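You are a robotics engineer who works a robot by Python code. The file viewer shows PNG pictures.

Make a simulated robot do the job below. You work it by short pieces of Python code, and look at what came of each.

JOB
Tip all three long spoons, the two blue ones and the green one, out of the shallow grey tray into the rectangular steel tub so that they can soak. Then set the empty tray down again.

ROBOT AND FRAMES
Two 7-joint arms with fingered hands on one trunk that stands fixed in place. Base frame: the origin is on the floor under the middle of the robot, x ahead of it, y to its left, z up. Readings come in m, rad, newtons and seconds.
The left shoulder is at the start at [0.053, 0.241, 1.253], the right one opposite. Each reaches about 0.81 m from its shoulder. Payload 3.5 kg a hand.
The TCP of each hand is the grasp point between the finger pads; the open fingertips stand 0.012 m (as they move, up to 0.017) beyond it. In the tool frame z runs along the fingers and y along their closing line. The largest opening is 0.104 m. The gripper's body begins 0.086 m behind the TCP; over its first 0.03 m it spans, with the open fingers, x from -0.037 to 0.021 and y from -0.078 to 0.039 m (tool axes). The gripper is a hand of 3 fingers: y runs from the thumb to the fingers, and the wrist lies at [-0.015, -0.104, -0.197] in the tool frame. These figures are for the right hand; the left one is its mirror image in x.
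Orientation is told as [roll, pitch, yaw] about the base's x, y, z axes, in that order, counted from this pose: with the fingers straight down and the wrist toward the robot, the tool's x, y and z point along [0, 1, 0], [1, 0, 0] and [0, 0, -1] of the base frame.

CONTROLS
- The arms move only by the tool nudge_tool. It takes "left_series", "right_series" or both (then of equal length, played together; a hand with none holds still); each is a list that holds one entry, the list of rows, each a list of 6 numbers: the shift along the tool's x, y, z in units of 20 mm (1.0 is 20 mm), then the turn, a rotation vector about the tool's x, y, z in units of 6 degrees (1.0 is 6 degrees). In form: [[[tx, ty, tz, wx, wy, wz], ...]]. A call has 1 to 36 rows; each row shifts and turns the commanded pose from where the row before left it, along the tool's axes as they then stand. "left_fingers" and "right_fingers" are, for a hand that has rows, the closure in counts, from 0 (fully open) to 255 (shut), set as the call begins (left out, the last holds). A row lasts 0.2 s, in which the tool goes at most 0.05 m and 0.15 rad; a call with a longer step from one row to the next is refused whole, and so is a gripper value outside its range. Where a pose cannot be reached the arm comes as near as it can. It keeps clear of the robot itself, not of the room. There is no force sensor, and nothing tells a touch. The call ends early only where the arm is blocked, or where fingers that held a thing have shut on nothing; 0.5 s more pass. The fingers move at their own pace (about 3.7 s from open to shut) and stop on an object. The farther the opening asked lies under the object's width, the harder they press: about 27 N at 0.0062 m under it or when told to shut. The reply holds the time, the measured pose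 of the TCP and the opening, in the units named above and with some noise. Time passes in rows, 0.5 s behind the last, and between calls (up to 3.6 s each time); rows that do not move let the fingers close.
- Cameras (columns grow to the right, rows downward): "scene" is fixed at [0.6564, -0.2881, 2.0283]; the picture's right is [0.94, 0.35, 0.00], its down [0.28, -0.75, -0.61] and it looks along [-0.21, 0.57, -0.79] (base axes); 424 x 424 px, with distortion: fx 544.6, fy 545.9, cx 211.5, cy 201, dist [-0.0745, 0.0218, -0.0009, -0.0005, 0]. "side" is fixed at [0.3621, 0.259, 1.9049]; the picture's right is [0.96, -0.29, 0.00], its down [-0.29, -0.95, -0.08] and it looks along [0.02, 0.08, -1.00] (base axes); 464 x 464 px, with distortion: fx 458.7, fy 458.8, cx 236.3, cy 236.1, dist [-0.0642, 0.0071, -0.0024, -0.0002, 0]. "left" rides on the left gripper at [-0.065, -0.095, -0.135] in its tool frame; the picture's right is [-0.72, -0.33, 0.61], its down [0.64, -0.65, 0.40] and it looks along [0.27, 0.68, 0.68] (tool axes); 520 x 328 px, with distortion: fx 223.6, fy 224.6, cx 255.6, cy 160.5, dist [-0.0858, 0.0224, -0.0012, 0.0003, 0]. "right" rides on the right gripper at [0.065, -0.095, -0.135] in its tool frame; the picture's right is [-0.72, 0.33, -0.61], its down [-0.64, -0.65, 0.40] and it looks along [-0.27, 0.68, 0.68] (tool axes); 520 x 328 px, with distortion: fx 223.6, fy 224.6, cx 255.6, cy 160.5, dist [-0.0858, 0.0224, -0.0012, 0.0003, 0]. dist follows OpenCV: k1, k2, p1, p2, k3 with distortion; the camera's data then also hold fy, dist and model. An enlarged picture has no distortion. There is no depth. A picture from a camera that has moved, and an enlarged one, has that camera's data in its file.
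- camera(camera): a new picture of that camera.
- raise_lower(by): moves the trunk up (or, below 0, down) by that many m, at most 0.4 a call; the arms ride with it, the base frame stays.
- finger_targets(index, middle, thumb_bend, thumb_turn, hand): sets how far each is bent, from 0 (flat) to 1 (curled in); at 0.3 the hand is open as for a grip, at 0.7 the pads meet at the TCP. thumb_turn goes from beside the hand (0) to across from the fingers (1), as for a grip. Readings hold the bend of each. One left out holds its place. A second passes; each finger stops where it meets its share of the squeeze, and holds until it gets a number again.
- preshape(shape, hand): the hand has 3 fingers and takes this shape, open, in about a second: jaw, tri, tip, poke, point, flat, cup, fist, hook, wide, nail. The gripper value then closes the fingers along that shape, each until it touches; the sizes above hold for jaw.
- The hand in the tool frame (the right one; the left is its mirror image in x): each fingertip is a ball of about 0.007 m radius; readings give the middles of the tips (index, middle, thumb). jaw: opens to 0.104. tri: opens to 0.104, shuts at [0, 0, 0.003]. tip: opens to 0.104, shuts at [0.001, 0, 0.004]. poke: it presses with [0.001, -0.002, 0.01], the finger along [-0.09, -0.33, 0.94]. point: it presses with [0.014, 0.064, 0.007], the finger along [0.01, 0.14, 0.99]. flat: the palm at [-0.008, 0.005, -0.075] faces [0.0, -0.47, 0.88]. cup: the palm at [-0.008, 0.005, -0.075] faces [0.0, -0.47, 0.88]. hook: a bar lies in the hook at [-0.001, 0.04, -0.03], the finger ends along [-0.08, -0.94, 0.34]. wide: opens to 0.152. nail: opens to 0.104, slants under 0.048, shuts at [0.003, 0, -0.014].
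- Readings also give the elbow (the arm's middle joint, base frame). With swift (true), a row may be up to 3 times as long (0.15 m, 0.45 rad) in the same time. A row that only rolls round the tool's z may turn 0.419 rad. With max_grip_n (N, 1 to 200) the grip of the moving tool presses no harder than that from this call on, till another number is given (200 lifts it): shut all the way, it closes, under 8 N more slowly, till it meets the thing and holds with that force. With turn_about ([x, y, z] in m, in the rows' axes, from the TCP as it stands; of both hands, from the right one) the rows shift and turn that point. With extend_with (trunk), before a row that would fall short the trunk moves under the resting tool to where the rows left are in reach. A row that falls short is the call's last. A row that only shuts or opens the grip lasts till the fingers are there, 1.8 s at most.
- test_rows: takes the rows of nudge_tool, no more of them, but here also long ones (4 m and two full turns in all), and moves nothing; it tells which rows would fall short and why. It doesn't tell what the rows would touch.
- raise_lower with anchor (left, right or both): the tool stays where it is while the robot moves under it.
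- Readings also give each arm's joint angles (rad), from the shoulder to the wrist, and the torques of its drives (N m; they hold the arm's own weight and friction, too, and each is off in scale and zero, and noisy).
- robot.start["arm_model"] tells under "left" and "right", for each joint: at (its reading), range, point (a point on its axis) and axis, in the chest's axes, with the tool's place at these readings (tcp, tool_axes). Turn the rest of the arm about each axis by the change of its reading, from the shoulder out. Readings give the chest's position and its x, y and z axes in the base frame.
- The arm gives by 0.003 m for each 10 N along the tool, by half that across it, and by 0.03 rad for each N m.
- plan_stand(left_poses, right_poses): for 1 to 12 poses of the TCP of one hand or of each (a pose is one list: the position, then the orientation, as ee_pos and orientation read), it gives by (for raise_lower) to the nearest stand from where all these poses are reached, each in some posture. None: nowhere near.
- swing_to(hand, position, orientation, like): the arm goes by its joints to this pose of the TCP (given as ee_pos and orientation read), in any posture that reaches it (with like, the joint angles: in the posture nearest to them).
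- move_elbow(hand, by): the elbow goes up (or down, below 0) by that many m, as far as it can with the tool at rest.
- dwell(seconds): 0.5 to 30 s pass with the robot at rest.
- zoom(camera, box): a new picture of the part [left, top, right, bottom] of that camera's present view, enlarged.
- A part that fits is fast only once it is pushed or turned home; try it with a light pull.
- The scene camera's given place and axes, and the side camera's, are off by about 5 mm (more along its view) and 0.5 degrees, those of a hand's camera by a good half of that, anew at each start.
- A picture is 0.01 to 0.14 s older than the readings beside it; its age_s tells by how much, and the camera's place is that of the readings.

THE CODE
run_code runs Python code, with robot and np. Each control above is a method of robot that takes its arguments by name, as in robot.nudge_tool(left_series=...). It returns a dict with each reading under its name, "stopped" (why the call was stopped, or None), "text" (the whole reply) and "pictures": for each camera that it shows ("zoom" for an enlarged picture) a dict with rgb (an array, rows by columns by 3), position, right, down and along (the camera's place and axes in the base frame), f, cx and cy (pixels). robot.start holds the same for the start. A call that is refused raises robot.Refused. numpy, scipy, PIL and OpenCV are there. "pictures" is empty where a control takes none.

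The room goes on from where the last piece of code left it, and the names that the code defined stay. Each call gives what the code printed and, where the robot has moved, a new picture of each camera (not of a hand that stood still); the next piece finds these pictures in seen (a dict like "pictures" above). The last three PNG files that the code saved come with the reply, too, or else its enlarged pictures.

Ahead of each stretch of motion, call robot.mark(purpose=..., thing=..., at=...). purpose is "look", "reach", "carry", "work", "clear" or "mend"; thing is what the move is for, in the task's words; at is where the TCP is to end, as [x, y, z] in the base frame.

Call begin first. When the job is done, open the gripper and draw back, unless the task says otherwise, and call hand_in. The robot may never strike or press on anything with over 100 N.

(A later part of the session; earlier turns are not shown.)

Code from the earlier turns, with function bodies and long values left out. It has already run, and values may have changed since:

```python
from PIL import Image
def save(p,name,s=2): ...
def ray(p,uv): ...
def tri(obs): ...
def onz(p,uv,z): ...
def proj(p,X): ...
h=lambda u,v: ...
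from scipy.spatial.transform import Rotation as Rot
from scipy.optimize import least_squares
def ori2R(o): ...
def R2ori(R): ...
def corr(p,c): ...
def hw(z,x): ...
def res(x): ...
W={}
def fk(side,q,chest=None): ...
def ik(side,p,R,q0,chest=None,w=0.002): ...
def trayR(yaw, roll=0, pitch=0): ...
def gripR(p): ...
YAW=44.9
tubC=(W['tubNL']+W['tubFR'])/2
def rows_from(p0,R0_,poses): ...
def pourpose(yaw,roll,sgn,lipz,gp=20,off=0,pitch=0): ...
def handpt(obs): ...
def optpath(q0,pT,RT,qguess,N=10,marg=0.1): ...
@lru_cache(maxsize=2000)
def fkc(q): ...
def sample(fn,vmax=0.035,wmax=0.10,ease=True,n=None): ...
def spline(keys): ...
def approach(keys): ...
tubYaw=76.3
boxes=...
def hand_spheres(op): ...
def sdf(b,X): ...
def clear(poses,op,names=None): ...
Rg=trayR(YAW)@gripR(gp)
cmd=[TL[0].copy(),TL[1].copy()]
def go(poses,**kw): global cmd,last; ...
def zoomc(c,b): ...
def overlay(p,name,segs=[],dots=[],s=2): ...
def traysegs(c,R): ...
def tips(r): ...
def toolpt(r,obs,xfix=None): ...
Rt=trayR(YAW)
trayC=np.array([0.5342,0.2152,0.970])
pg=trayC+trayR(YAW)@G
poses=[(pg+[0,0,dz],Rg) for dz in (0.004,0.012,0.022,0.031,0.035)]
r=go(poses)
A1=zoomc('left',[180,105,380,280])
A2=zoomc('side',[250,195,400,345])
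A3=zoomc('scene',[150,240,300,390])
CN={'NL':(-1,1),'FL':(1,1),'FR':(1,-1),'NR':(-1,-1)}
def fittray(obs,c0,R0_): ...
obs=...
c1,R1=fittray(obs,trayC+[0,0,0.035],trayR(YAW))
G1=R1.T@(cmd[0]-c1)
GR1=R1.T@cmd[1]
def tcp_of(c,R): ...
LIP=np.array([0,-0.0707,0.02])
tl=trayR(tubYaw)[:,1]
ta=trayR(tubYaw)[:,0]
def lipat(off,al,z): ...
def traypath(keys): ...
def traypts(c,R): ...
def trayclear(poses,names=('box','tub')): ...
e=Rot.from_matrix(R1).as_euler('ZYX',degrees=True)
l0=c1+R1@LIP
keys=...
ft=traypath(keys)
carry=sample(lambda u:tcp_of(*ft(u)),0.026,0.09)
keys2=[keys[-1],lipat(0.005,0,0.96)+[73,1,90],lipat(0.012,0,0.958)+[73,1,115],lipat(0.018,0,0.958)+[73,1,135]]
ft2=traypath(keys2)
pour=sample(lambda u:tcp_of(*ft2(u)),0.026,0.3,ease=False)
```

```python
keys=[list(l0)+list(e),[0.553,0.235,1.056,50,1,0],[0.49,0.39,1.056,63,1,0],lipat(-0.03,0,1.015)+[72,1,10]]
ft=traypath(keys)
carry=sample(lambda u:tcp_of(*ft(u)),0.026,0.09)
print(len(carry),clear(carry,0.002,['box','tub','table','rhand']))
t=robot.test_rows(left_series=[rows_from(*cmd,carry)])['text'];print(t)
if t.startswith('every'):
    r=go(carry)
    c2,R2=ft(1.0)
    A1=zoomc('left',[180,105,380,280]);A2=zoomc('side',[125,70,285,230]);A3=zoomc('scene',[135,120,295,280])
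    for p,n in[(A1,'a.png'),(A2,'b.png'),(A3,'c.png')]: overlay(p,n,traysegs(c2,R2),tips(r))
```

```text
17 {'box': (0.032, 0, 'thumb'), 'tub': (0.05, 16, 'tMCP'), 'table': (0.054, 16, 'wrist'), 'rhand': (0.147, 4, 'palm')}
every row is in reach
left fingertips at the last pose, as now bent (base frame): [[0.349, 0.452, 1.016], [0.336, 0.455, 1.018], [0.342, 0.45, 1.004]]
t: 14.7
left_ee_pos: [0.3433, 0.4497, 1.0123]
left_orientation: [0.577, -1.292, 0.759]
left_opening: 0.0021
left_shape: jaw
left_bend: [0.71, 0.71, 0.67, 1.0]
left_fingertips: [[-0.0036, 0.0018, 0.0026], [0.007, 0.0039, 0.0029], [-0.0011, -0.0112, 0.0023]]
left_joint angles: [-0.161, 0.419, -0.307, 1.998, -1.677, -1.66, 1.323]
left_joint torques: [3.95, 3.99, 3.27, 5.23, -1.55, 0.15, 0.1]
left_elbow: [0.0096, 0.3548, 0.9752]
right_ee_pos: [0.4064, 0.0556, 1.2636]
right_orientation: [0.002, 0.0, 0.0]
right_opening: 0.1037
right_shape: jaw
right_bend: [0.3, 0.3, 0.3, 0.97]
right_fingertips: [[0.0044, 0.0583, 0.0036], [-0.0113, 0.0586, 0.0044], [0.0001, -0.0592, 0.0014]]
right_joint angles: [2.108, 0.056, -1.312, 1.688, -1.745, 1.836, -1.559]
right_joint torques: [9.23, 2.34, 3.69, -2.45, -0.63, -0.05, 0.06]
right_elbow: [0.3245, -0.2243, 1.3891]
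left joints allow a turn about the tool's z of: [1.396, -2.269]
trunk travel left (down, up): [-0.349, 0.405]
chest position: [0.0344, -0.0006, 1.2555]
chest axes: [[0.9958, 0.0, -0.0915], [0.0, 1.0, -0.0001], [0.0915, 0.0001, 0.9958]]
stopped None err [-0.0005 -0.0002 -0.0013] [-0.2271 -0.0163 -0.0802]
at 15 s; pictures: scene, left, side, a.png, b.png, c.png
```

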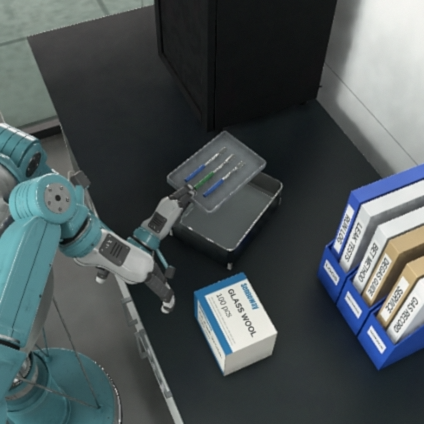

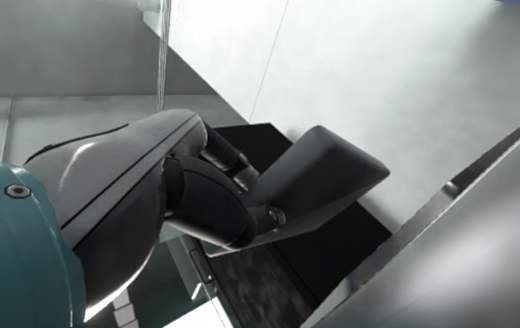

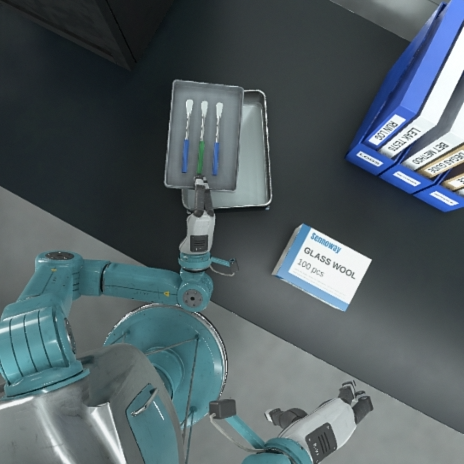

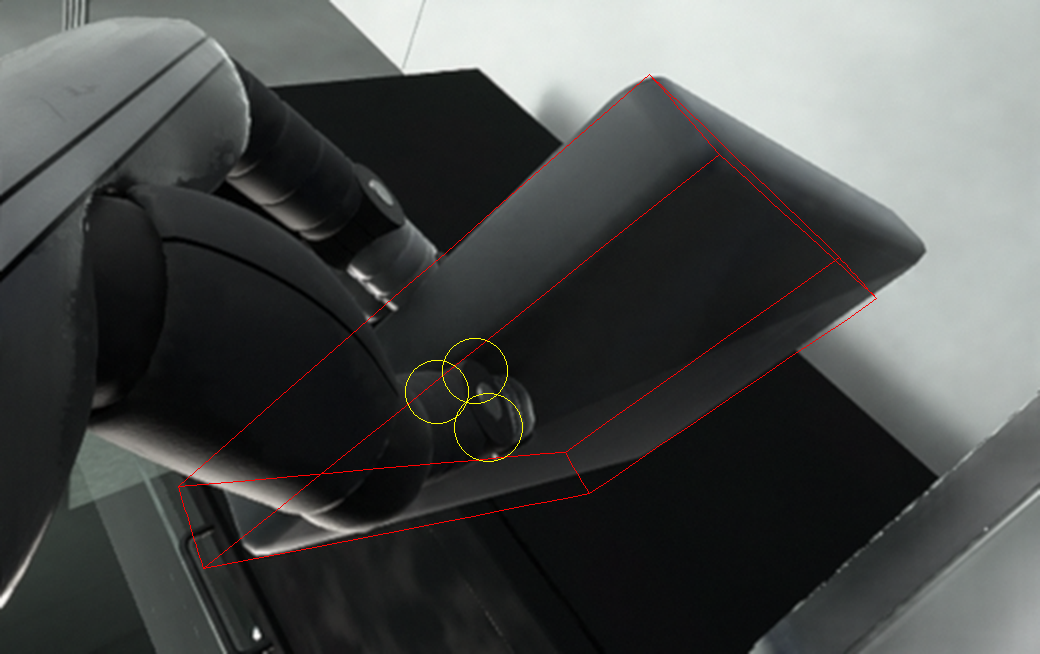

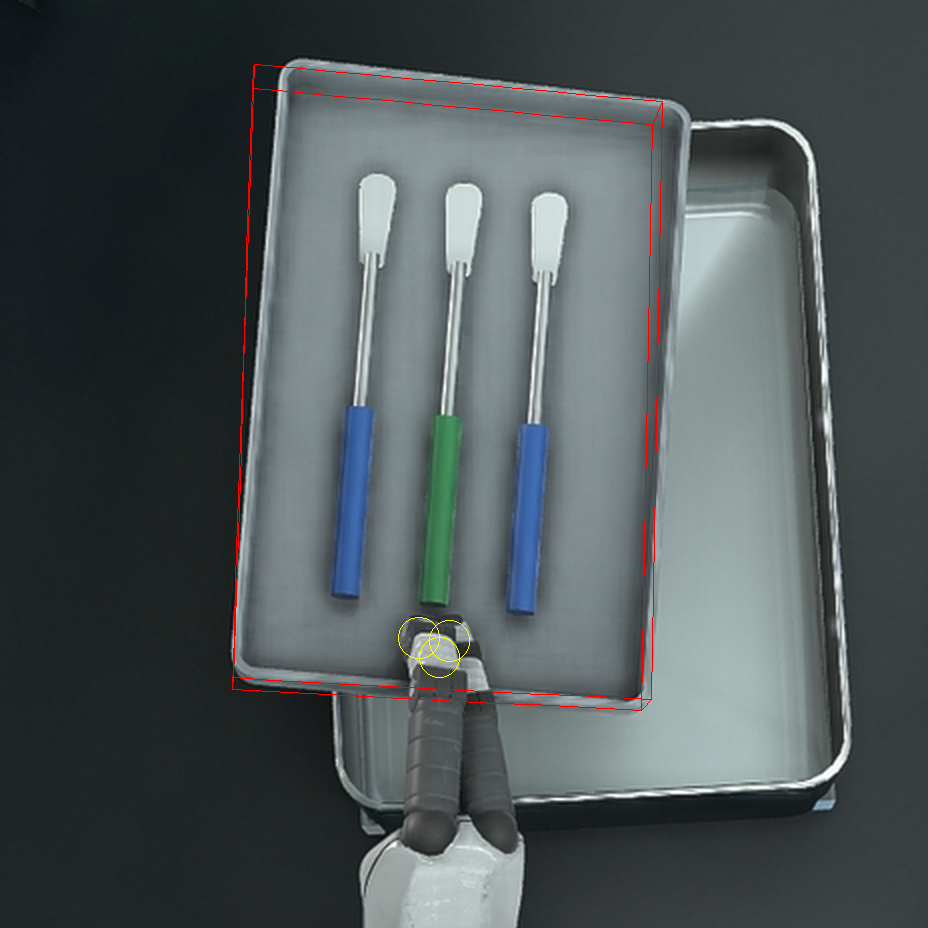

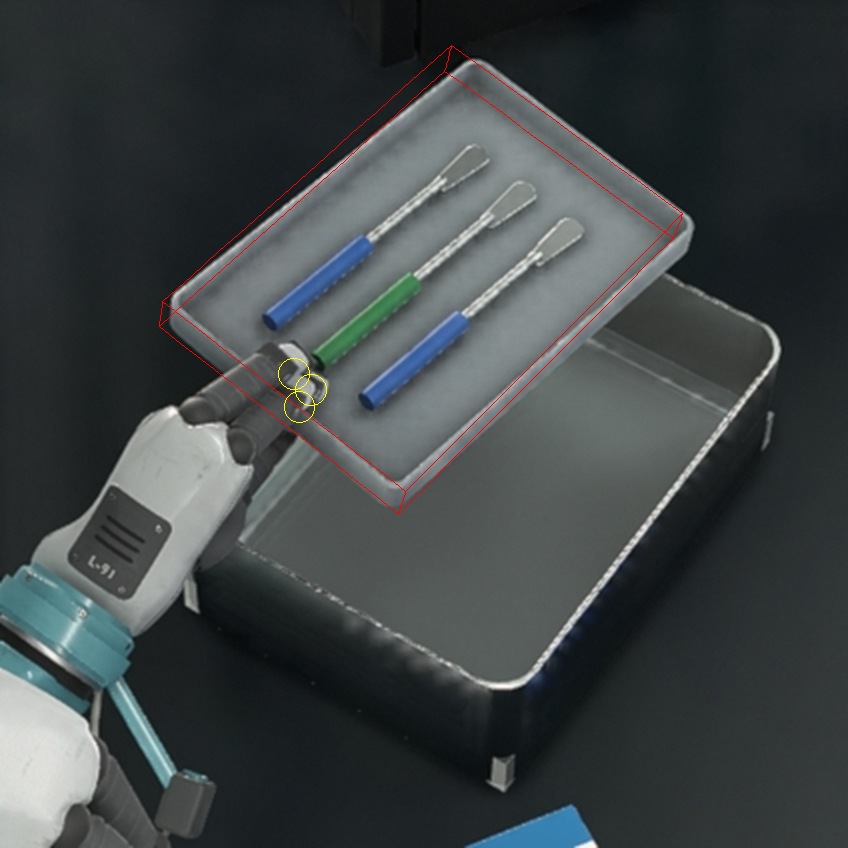

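```python
obs=[(A2,'NL',(231,678)),(A2,'FL',(281,55)),(A2,'FR',(692,101)),(A2,'NR',(647,711)),(A3,'NL',(166,303)),(A3,'FL',(471,54)),(A3,'FR',(697,222)),(A3,'NR',(397,492)),(A1,'FRb',(930,255))]
c2,R2=fittray(obs,c2,R2)
print(R2.T@(cmd[0]-c2),Rot.from_matrix((cmd[1]@gripR(15).T).T@R2).as_euler('ZYX',degrees=True))
for X,_ in tips(r): print(R2.T@(X-c2))
B2=zoomc('side',[165,155,235,225]);B3=zoomc('scene',[160,165,220,225]);B1=zoomc('left',[215,140,305,250])
save(B2,'a.png');save(B3,'b.png');
im=Image.fromarray((255*(B1['rgb']/255.)**0.55).astype('uint8'));im.resize((1040,654),Image.LANCZOS).save('c.png')
```

```text
fit [0.3776 0.5343 1.0022] yaw,pitch,roll [68.3439  0.3222  6.0976] res 14.21904209128519
[-0.091   0.0014  0.0108] [-7.2587  0.9312 -2.7569]
[-0.088  -0.0016  0.0104]
[-0.0885  0.0089  0.0128]
[-0.0918  0.001  -0.002 ]
at 15 s; pictures: a.png, b.png, c.png
```

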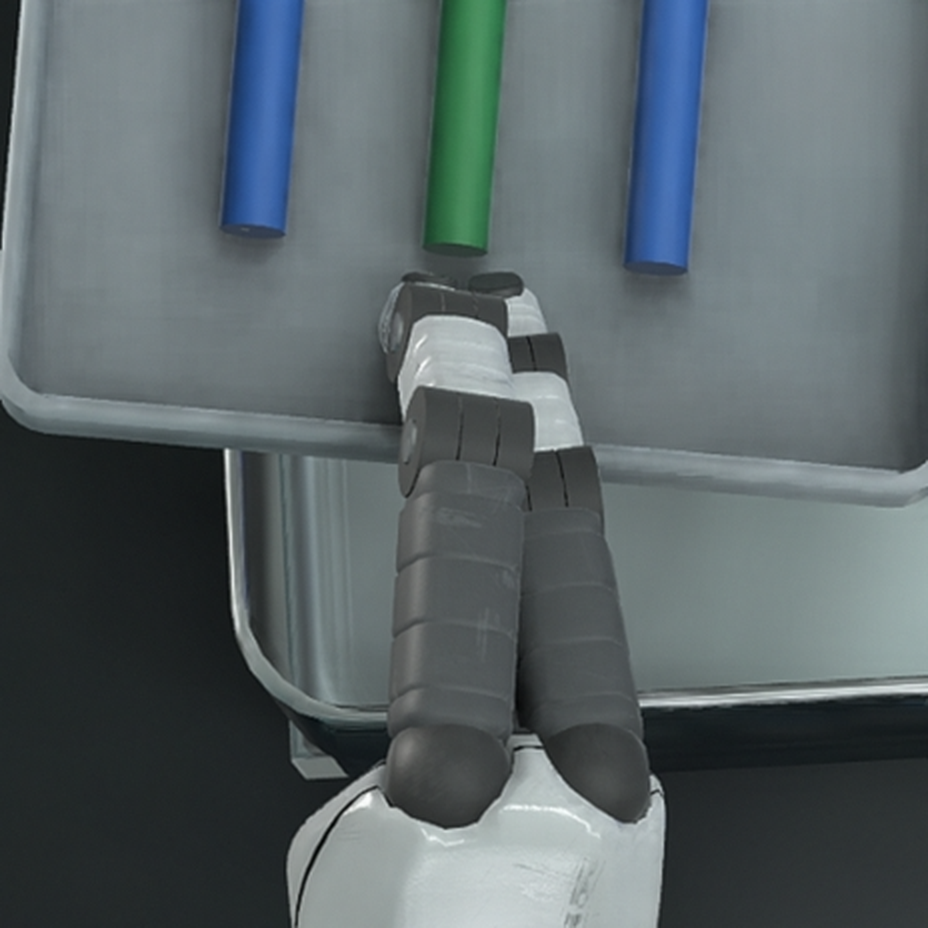

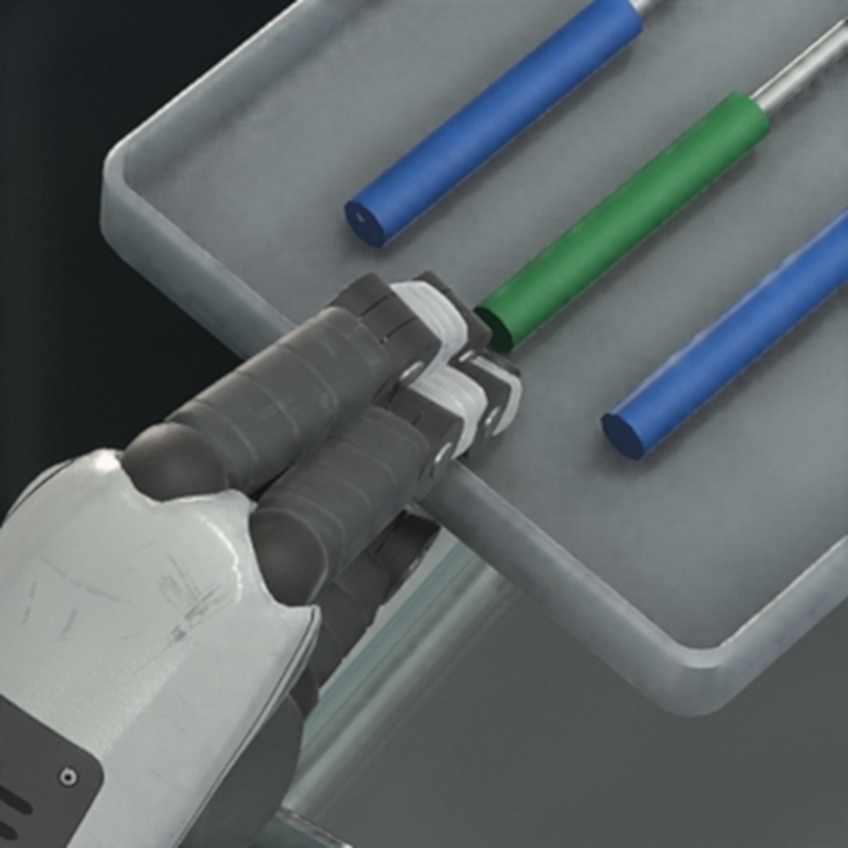

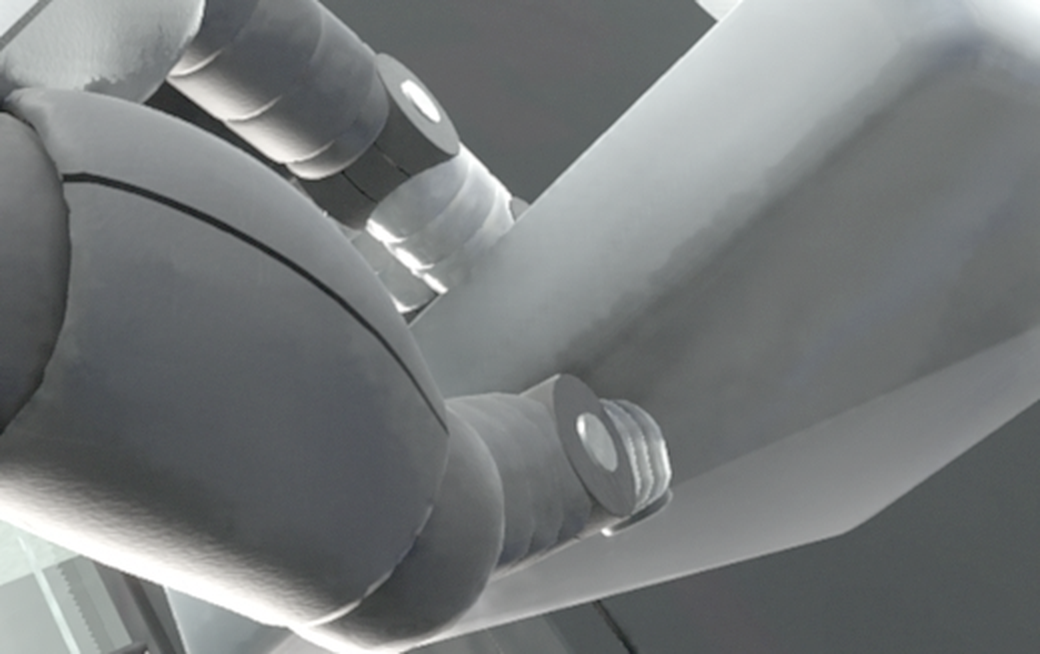

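```python
c2,R2=fittray(obs[:-1],c2,R2)
A1n=zoomc('left',[180,105,400,280]);A2n=zoomc('side',[125,70,285,230]);A3n=zoomc('scene',[135,120,295,280])
print(A1['position'],A1n['position'],A1['along'],A1n['along'],A1['f'],A1n['f'])
for p,n in[(A1n,'a.png'),(A2n,'b.png'),(A3n,'c.png')]: overlay(p,n,traysegs(c2,R2),tips(r))
```

```text
fit [0.3762 0.5328 1.008 ] yaw,pitch,roll [68.9201 -0.5867  6.4875] res 2.659750711931906
[0.3598 0.2866 0.9469] [0.3598 0.2866 0.9469] [0.0211 0.8403 0.5416] [0.0211 0.8403 0.5416] 402.6 399.4
at 15 s; pictures: a.png, b.png, c.png
```

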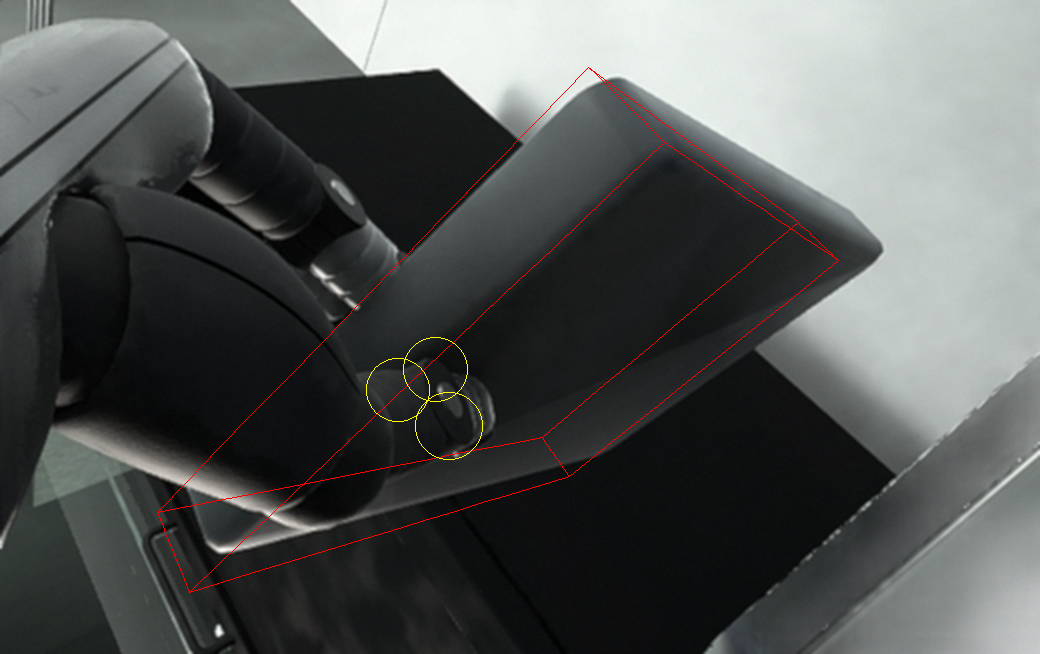

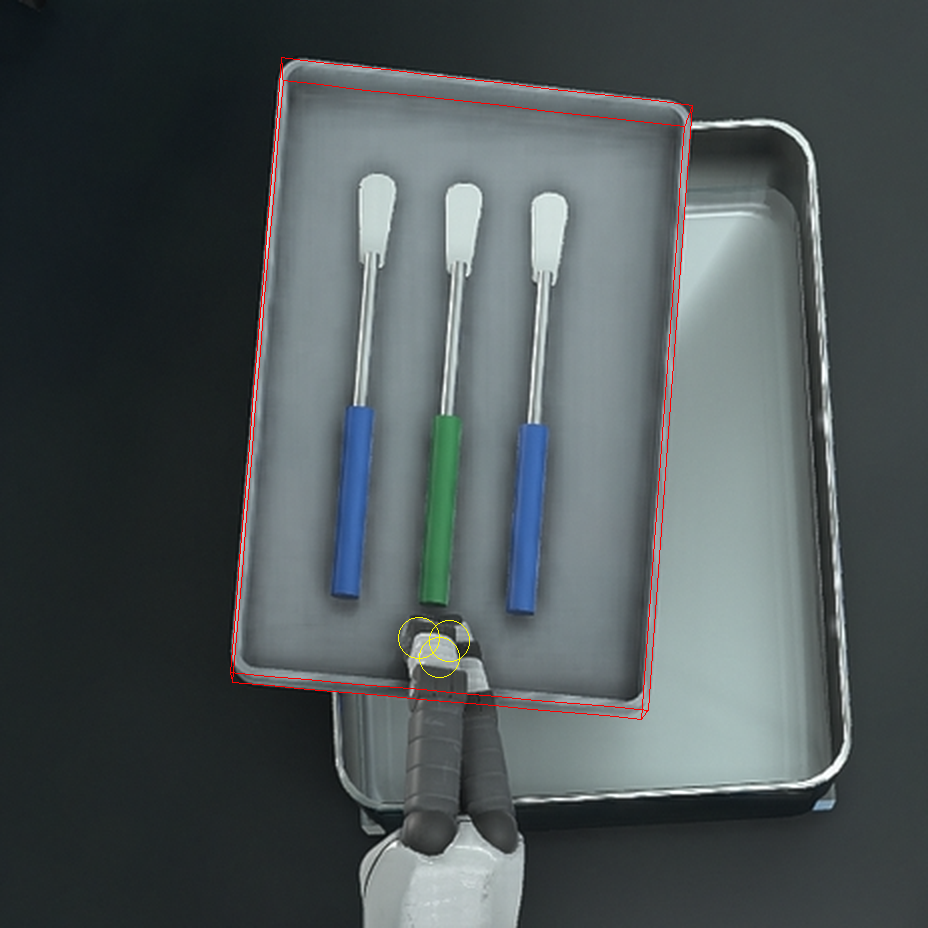

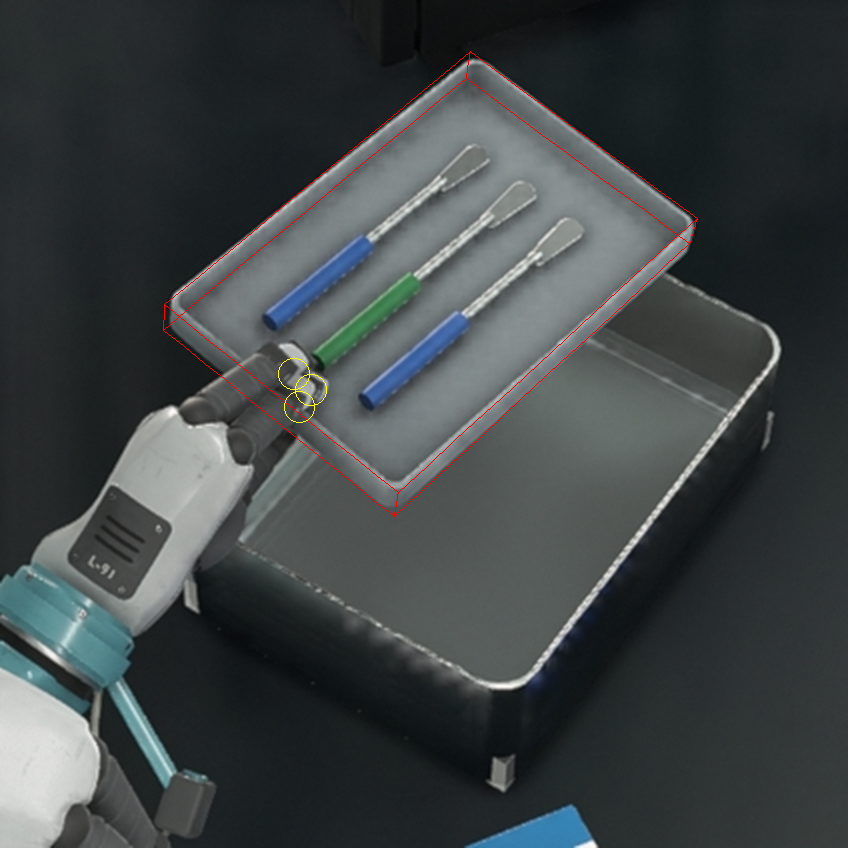

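```python
obs2=obs[:-1]+[(A1n,'FRb',(887,251)),(A1n,'FLb',(603,457)),(A1n,'FR',(850,207))]
c3,R3=fittray(obs2,c2,R2)
print(R3.T@(cmd[0]-c3),Rot.from_matrix((cmd[1]@gripR(15).T).T@R3).as_euler('ZYX',degrees=True))
for X,_ in tips(r): print(R3.T@(X-c3))
pm=np.array(r['left_ee_pos']);Rm=ori2R(r['left_orientation'])
print(Rm.T@(A1n['position']-pm),Rm.T@A1n['along'],Rm.T@A1n['right'])
A4=zoomc('right',[0,0,160,200])
for p,n in[(A1n,'a.png'),(A2n,'b.png'),(A3n,'c.png')]: overlay(p,n,traysegs(c3,R3),tips(r))
```

```text
fit [0.3795 0.5336 1.0031] yaw,pitch,roll [67.4876 -0.0571  7.2808] res 12.87938651551292
[-0.0911  0.0023  0.0103] [-8.0465  0.4245 -1.5811]
[-0.088  -0.0007  0.01  ]
[-0.0886  0.0099  0.0122]
[-0.0919  0.0016 -0.0024]
[-0.0659 -0.0904 -0.1364] [0.2688 0.684  0.678 ] [-0.7197 -0.3251  0.6134]
at 15 s; pictures: a.png, b.png, c.png
```

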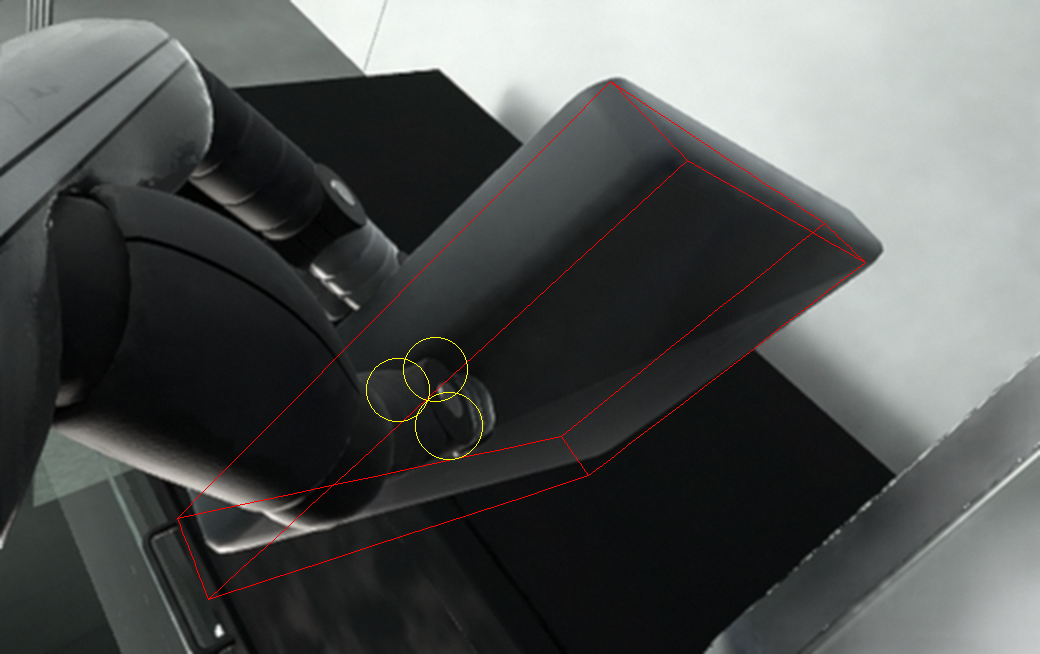

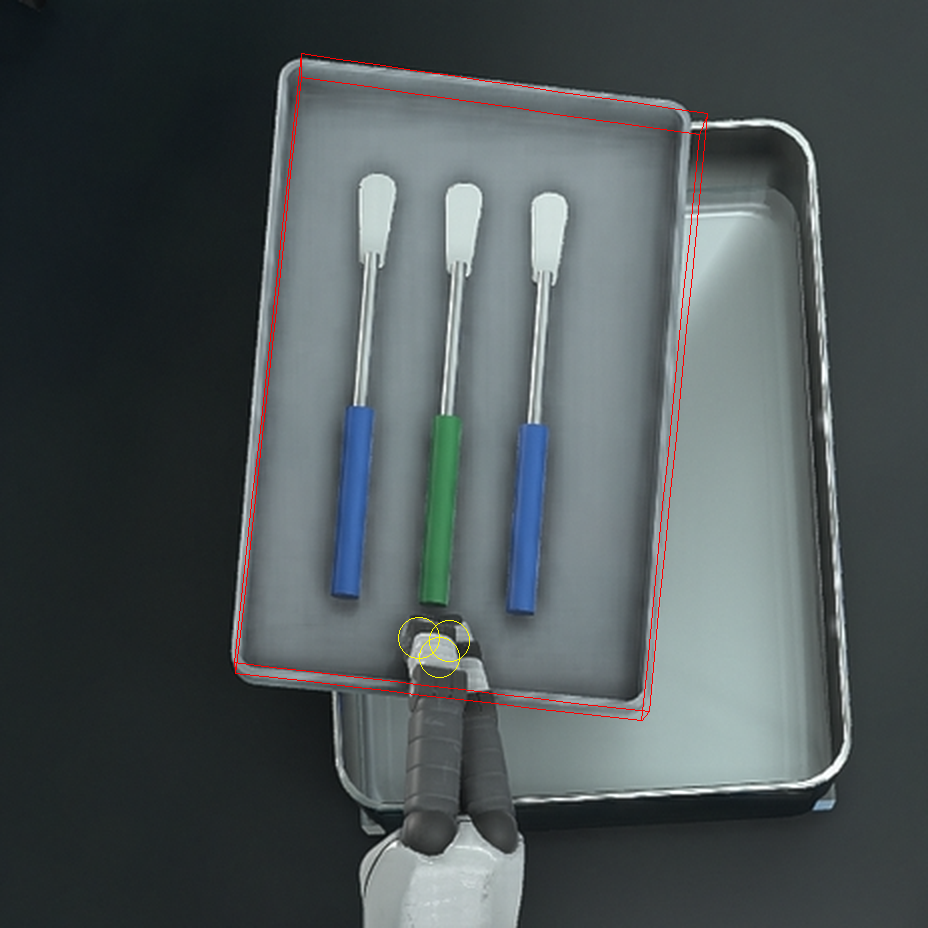

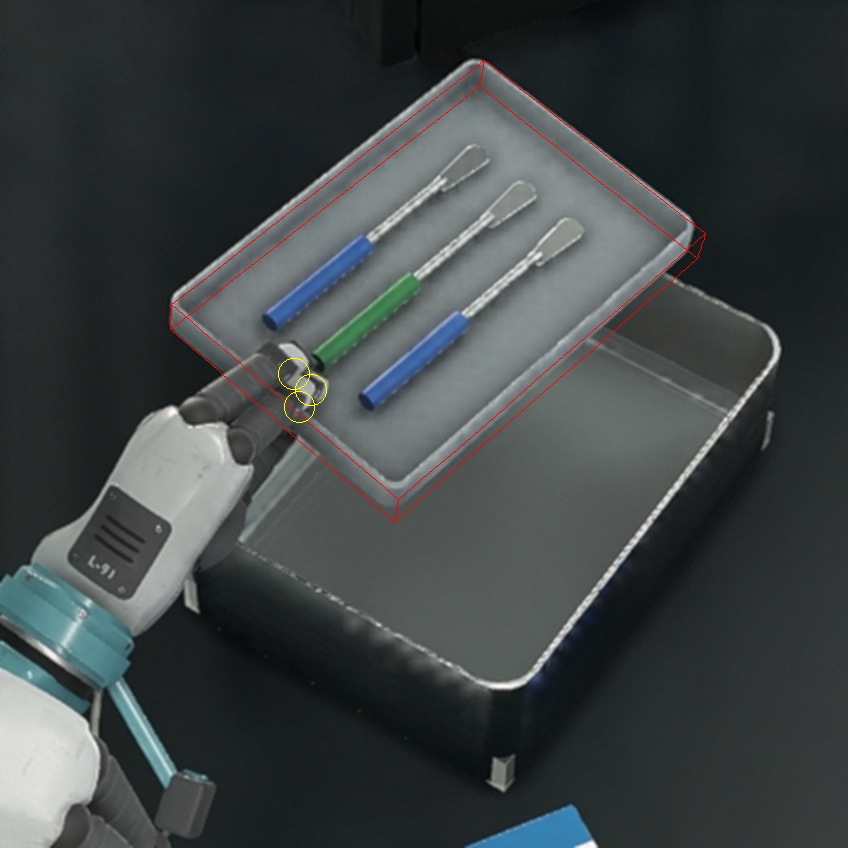

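```python
def tubsegs():
    R=trayR(tubYaw);C=[(-1,-1),(-1,1),(1,1),(1,-1)]
    f=lambda k:tubC+R@np.array([C[k%4][0]*0.1265,C[k%4][1]*0.095,0])
    return [(f(i),f(i+1)) for i in range(4)]
def marks(r):
    pm=np.array(r['left_ee_pos']);Rm=ori2R(r['left_orientation'])
    return [(pm+Rm@(W[k]*[-1,1,1]),0.002) for k in('s1','s2','s3','s4')]+[(pm+Rm@np.array(v),0.009) for v in([-0.0127,0.0336,-0.0792],[0.0093,0.0372,-0.0811])]
D1=zoomc('left',[180,100,520,328]);D2=zoomc('side',[140,150,280,290]);D3=zoomc('scene',[125,150,255,280])
print([p['age_s'] for p in(A1,A2,A3,A1n,A2n,A3n,D1,D2,D3,A4)])
overlay(D1,'a.png',tubsegs()+traysegs(c2,R2),tips(r));overlay(D2,'b.png',tubsegs(),marks(r)+tips(r));overlay(D3,'c.png',tubsegs(),marks(r)+tips(r))
```

```text
[0.019, 0.123, 0.103, 0.019, 0.123, 0.103, 0.019, 0.123, 0.103, 0.036]
at 15 s; pictures: a.png, b.png, c.png
```

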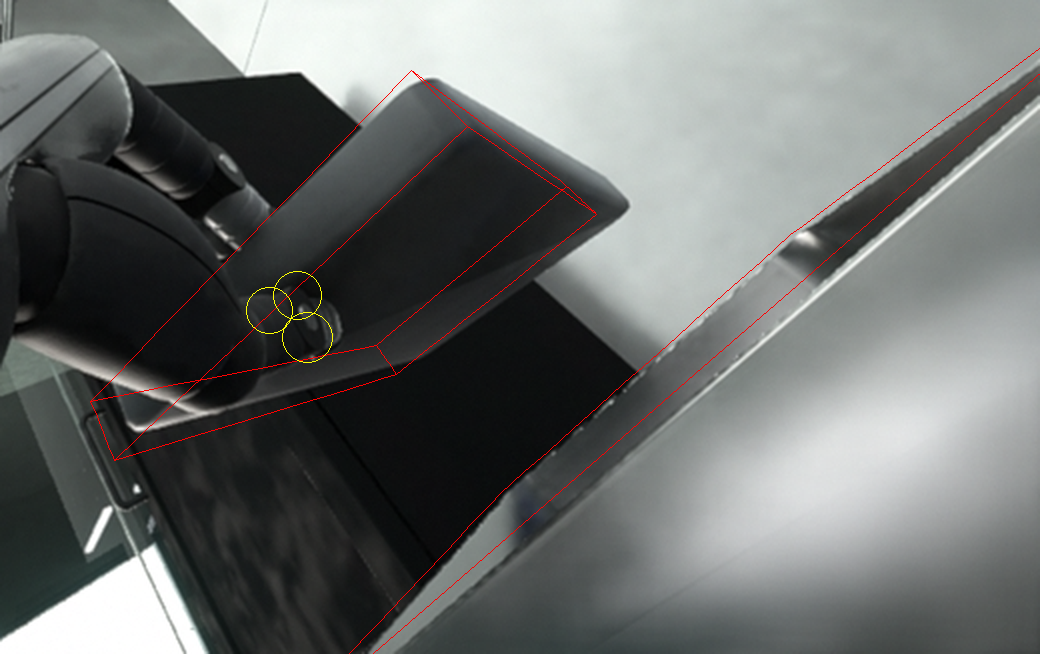

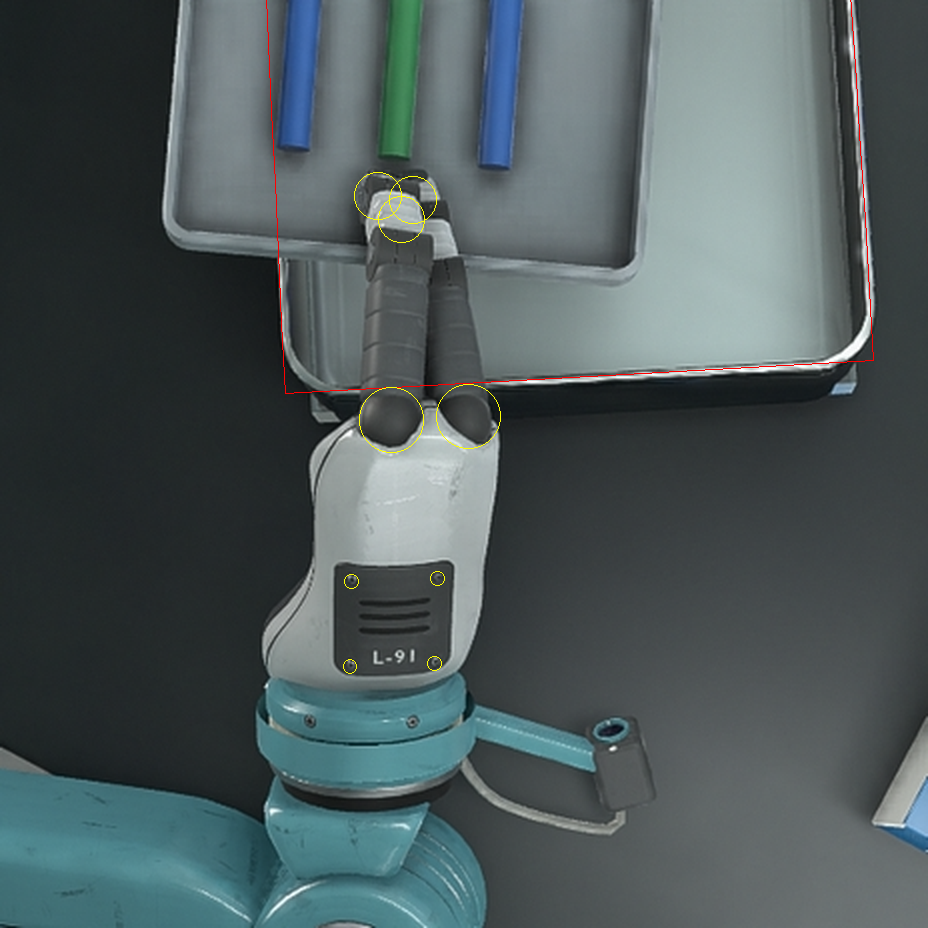

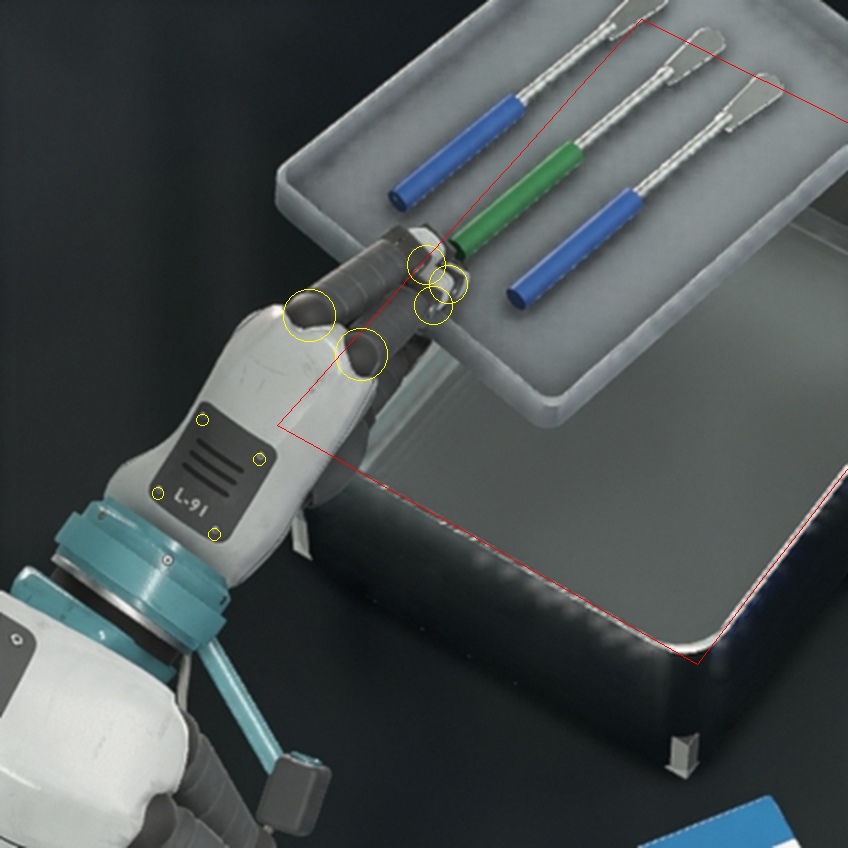

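```python
def fit1(obs,r,lines=[],piv=np.array([-0.0905,0.001,0.0015])):
    T=tips(r);pv=(T[0][0]+T[1][0])/4+T[2][0]/2
    Rh=ori2R(r['left_orientation'])@gripR(15).T
    def cr(v):
        R=Rh@Rot.from_euler('ZYX',v[:3]).as_matrix();return pv-R@(piv+v[3:]),R
    def P3(k,c,R): return c+R@np.array([CN[k[:2]][0]*0.106,CN[k[:2]][1]*0.0707,0.0 if k.endswith('b') else 0.02])
    def f(v):
        c,R=cr(v);out=list(v[3:]/0.0015)
        for p,k,uv in obs: out+=list((proj(p,P3(k,c,R))[0]-h(*uv))/1.5)
        for p,k1,k2,uv in lines:
            u1=proj(p,P3(k1,c,R))[0];u2=proj(p,P3(k2,c,R))[0];d=(u2-u1)/np.linalg.norm(u2-u1);w=np.array(h(*uv))-u1
            out.append((d[0]*w[1]-d[1]*w[0])/1.0)
        return np.array(out)
    s=least_squares(f,np.zeros(6));print('rel yaw,pitch,roll',np.degrees(s.x[:3]),'shift',s.x[3:],'res',np.abs(s.fun).max());return cr(s.x)
fit1(obs[:4],r);fit1(obs[4:8],r)
c4,R4=fit1([(A1n,'FRb',(890,250)),(A1n,'FLb',(603,457))],r,[(A1n,'NL','NR',(520,143)),(A1n,'NL','NR',(400,262)),(A1n,'NR','FR',(700,119)),(A1n,'NR','FR',(820,190)),(A1n,'NLb','FLb',(260,545)),(A1n,'NLb','FLb',(500,483)),(A1n,'FLb','FRb',(800,316))])
overlay(A1n,'a.png',traysegs(c4,R4),tips(r));overlay(A4,'b.png',traysegs(c4,R4)+tubsegs(),tips(r))
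```

```text
rel yaw,pitch,roll [-6.2431 -1.7405 -2.6271] shift [0.0022 0.0011 0.0005] res 1.4910853516383
rel yaw,pitch,roll [-6.675   0.618  -1.9796] shift [ 0.001  -0.0001  0.0005] res 0.6470639018207499
rel yaw,pitch,roll [-10.3925   1.5673   0.9013] shift [ 0.0003  0.0033 -0.0025] res 2.204214176924492
at 15 s; pictures: a.png, b.png
```

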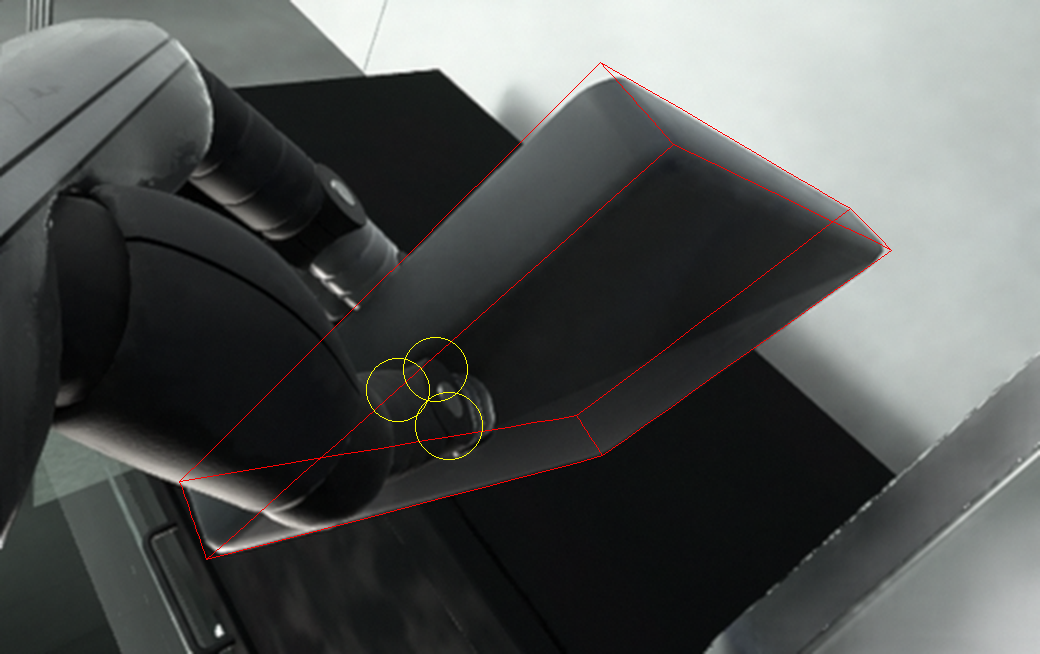

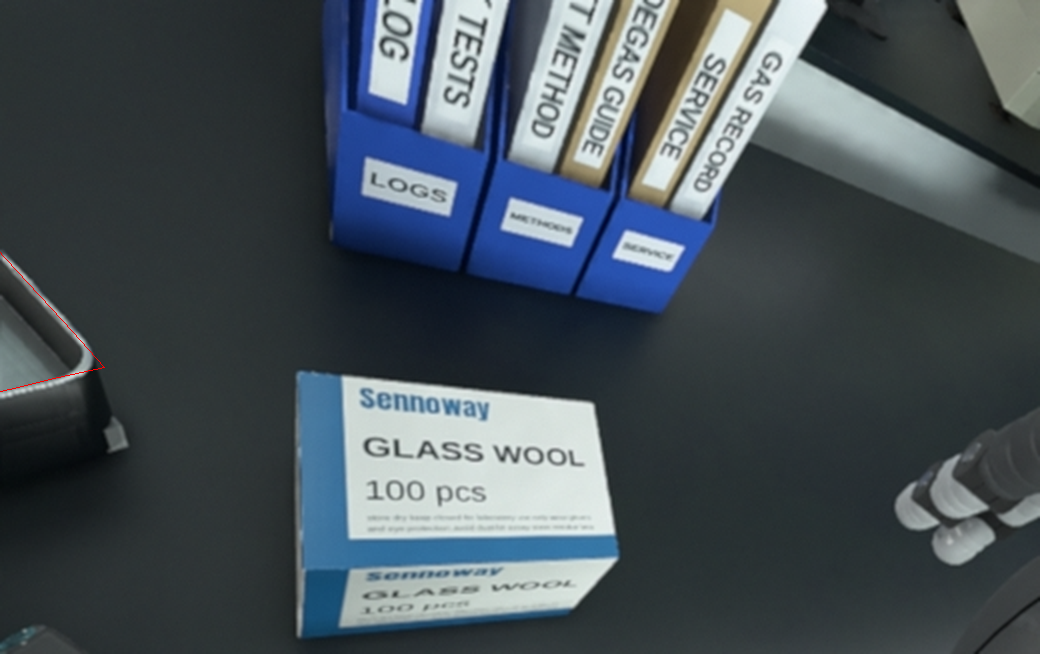

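```python
Rrel=Rot.from_euler('ZYX',[-9,1.2,0],degrees=True).as_matrix()
GR1=Rrel.T@gripR(15)
G1=np.array([-0.0905,0.001,0.0015])-GR1@np.array([0.0003,-0.0042,0.0025]);print(G1)
FAR=np.array([0.106,0,0.01])
def farpath(keys):
    sp=spline(keys)
    def ft(u):
        v=sp(u);R=trayR(v[3],v[5],v[4]);return v[:3]-R@FAR,R
    return ft
def curkey():
    R=cmd[1]@GR1.T;c=cmd[0]-R@G1
    return list(c+R@FAR)+list(Rot.from_matrix(R).as_euler('ZYX',degrees=True))
k0=curkey();print(np.array(k0),trayR(tubYaw).T@(np.array(k0[:3])-tubC))
for y1,y2,y3,y4 in [(70,72,74,76),(55,50,55,62),(50,35,45,60),(45,25,40,60),(40,15,35,55),(35,5,25,50)]:
    keys=[k0,lipat(0,0.06,0.975)+[y1,22,0],lipat(0,0.0,0.96)+[y2,50,0],lipat(0.005,-0.05,0.93)+[y3,78,0],lipat(0.01,-0.075,0.915)+[y4,105,0]]
    ft=farpath(keys);pp=sample(lambda u:tcp_of(*ft(u)),0.03,0.13)
    print((y1,y2,y3,y4),len(pp),robot.test_rows(left_series=[rows_from(*cmd,pp)])['text'].split('\n')[0])
    print('   ',clear(pp,0.002,['box','tub','rhand']))
```

```text
[-0.0919  0.0005  0.0062]
[ 0.4232  0.6311  1.0143 66.665   0.856   8.8697] [0.1117 0.0153 0.0744]
(70, 72, 74, 76) 18 every row is in reach
    {'box': (0.033, 3, 'cam'), 'tub': (0.052, 0, 'tMCP'), 'rhand': (0.012, 7, 'wrist')}
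(55, 50, 55, 62) 19 left hand would fall short: row 6, 7, 8, 9, 10, 11, 12, 13, 14, 15, 16, 17, 18 (row 6: joint 4 at its end (1 is at the shoulder); short by 0.011 m and 0.07 rad; another posture of the arm reaches the last pose; with extend_with the robot looks for a place from which the rows are in reach)
    {'box': (0.065, 0, 'cam'), 'tub': (0.051, 0, 'tMCP'), 'rhand': (0.072, 8, 'wrist')}
(50, 35, 45, 60) 21 left hand would fall short: row 6, 7, 8, 9, 10, 11, 12, 13, 14, 15, 16, 17, 18, 19, 20 (row 6: joint 4 at its end (1 is at the shoulder); short by 0.007 m and 0.07 rad; another posture of the arm reaches the last pose; with extend_with the robot looks for a place from which the rows are in reach)
    {'box': (0.065, 0, 'cam'), 'tub': (0.051, 0, 'tMCP'), 'rhand': (0.114, 11, 'cam')}
(45, 25, 40, 60) 23 left hand would fall short: row 6, 7, 8, 9, 10, 11, 12, 13, 14, 15, 16, 17, 18, 19, 20, 21, 22 (row 6: joint 4 at its end (1 is at the shoulder); short by 0.004 m and 0.017 rad; another posture of the arm reaches the last pose; with extend_with the robot looks for a place from which the rows are in reach)
    {'box': (0.066, 0, 'cam'), 'tub': (0.051, 0, 'tMCP'), 'rhand': (0.127, 14, 'cam')}
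(40, 15, 35, 55) 24 left hand would fall short: row 7, 8, 9, 10, 11, 12, 13, 14, 15, 16, 17, 18, 19, 20, 21, 22, 23 (row 7: joint 4 at its end (1 is at the shoulder); short by 0.015 m and 0.122 rad; another posture of the arm reaches the last pose; with extend_with the robot looks for a place from which the rows are in reach)
    {'box': (0.066, 0, 'cam'), 'tub': (0.051, 0, 'tMCP'), 'rhand': (0.137, 15, 'cam')}
(35, 5, 25, 50) 26 left hand would fall short: row 7, 8, 9, 10, 11, 12, 13, 14, 15, 16, 17, 18, 19, 20, 21, 22, 23, 24, 25 (row 7: joint 4 at its end (1 is at the shoulder); short by 0.008 m and 0.07 rad; another posture of the arm reaches the last pose; with extend_with the robot looks for a place from which the rows are in reach)
    {'box': (0.066, 0, 'cam'), 'tub': (0.051, 0, 'tMCP'), 'rhand': (0.153, 17, 'cam')}
at 15 s; pictures: scene, side
```

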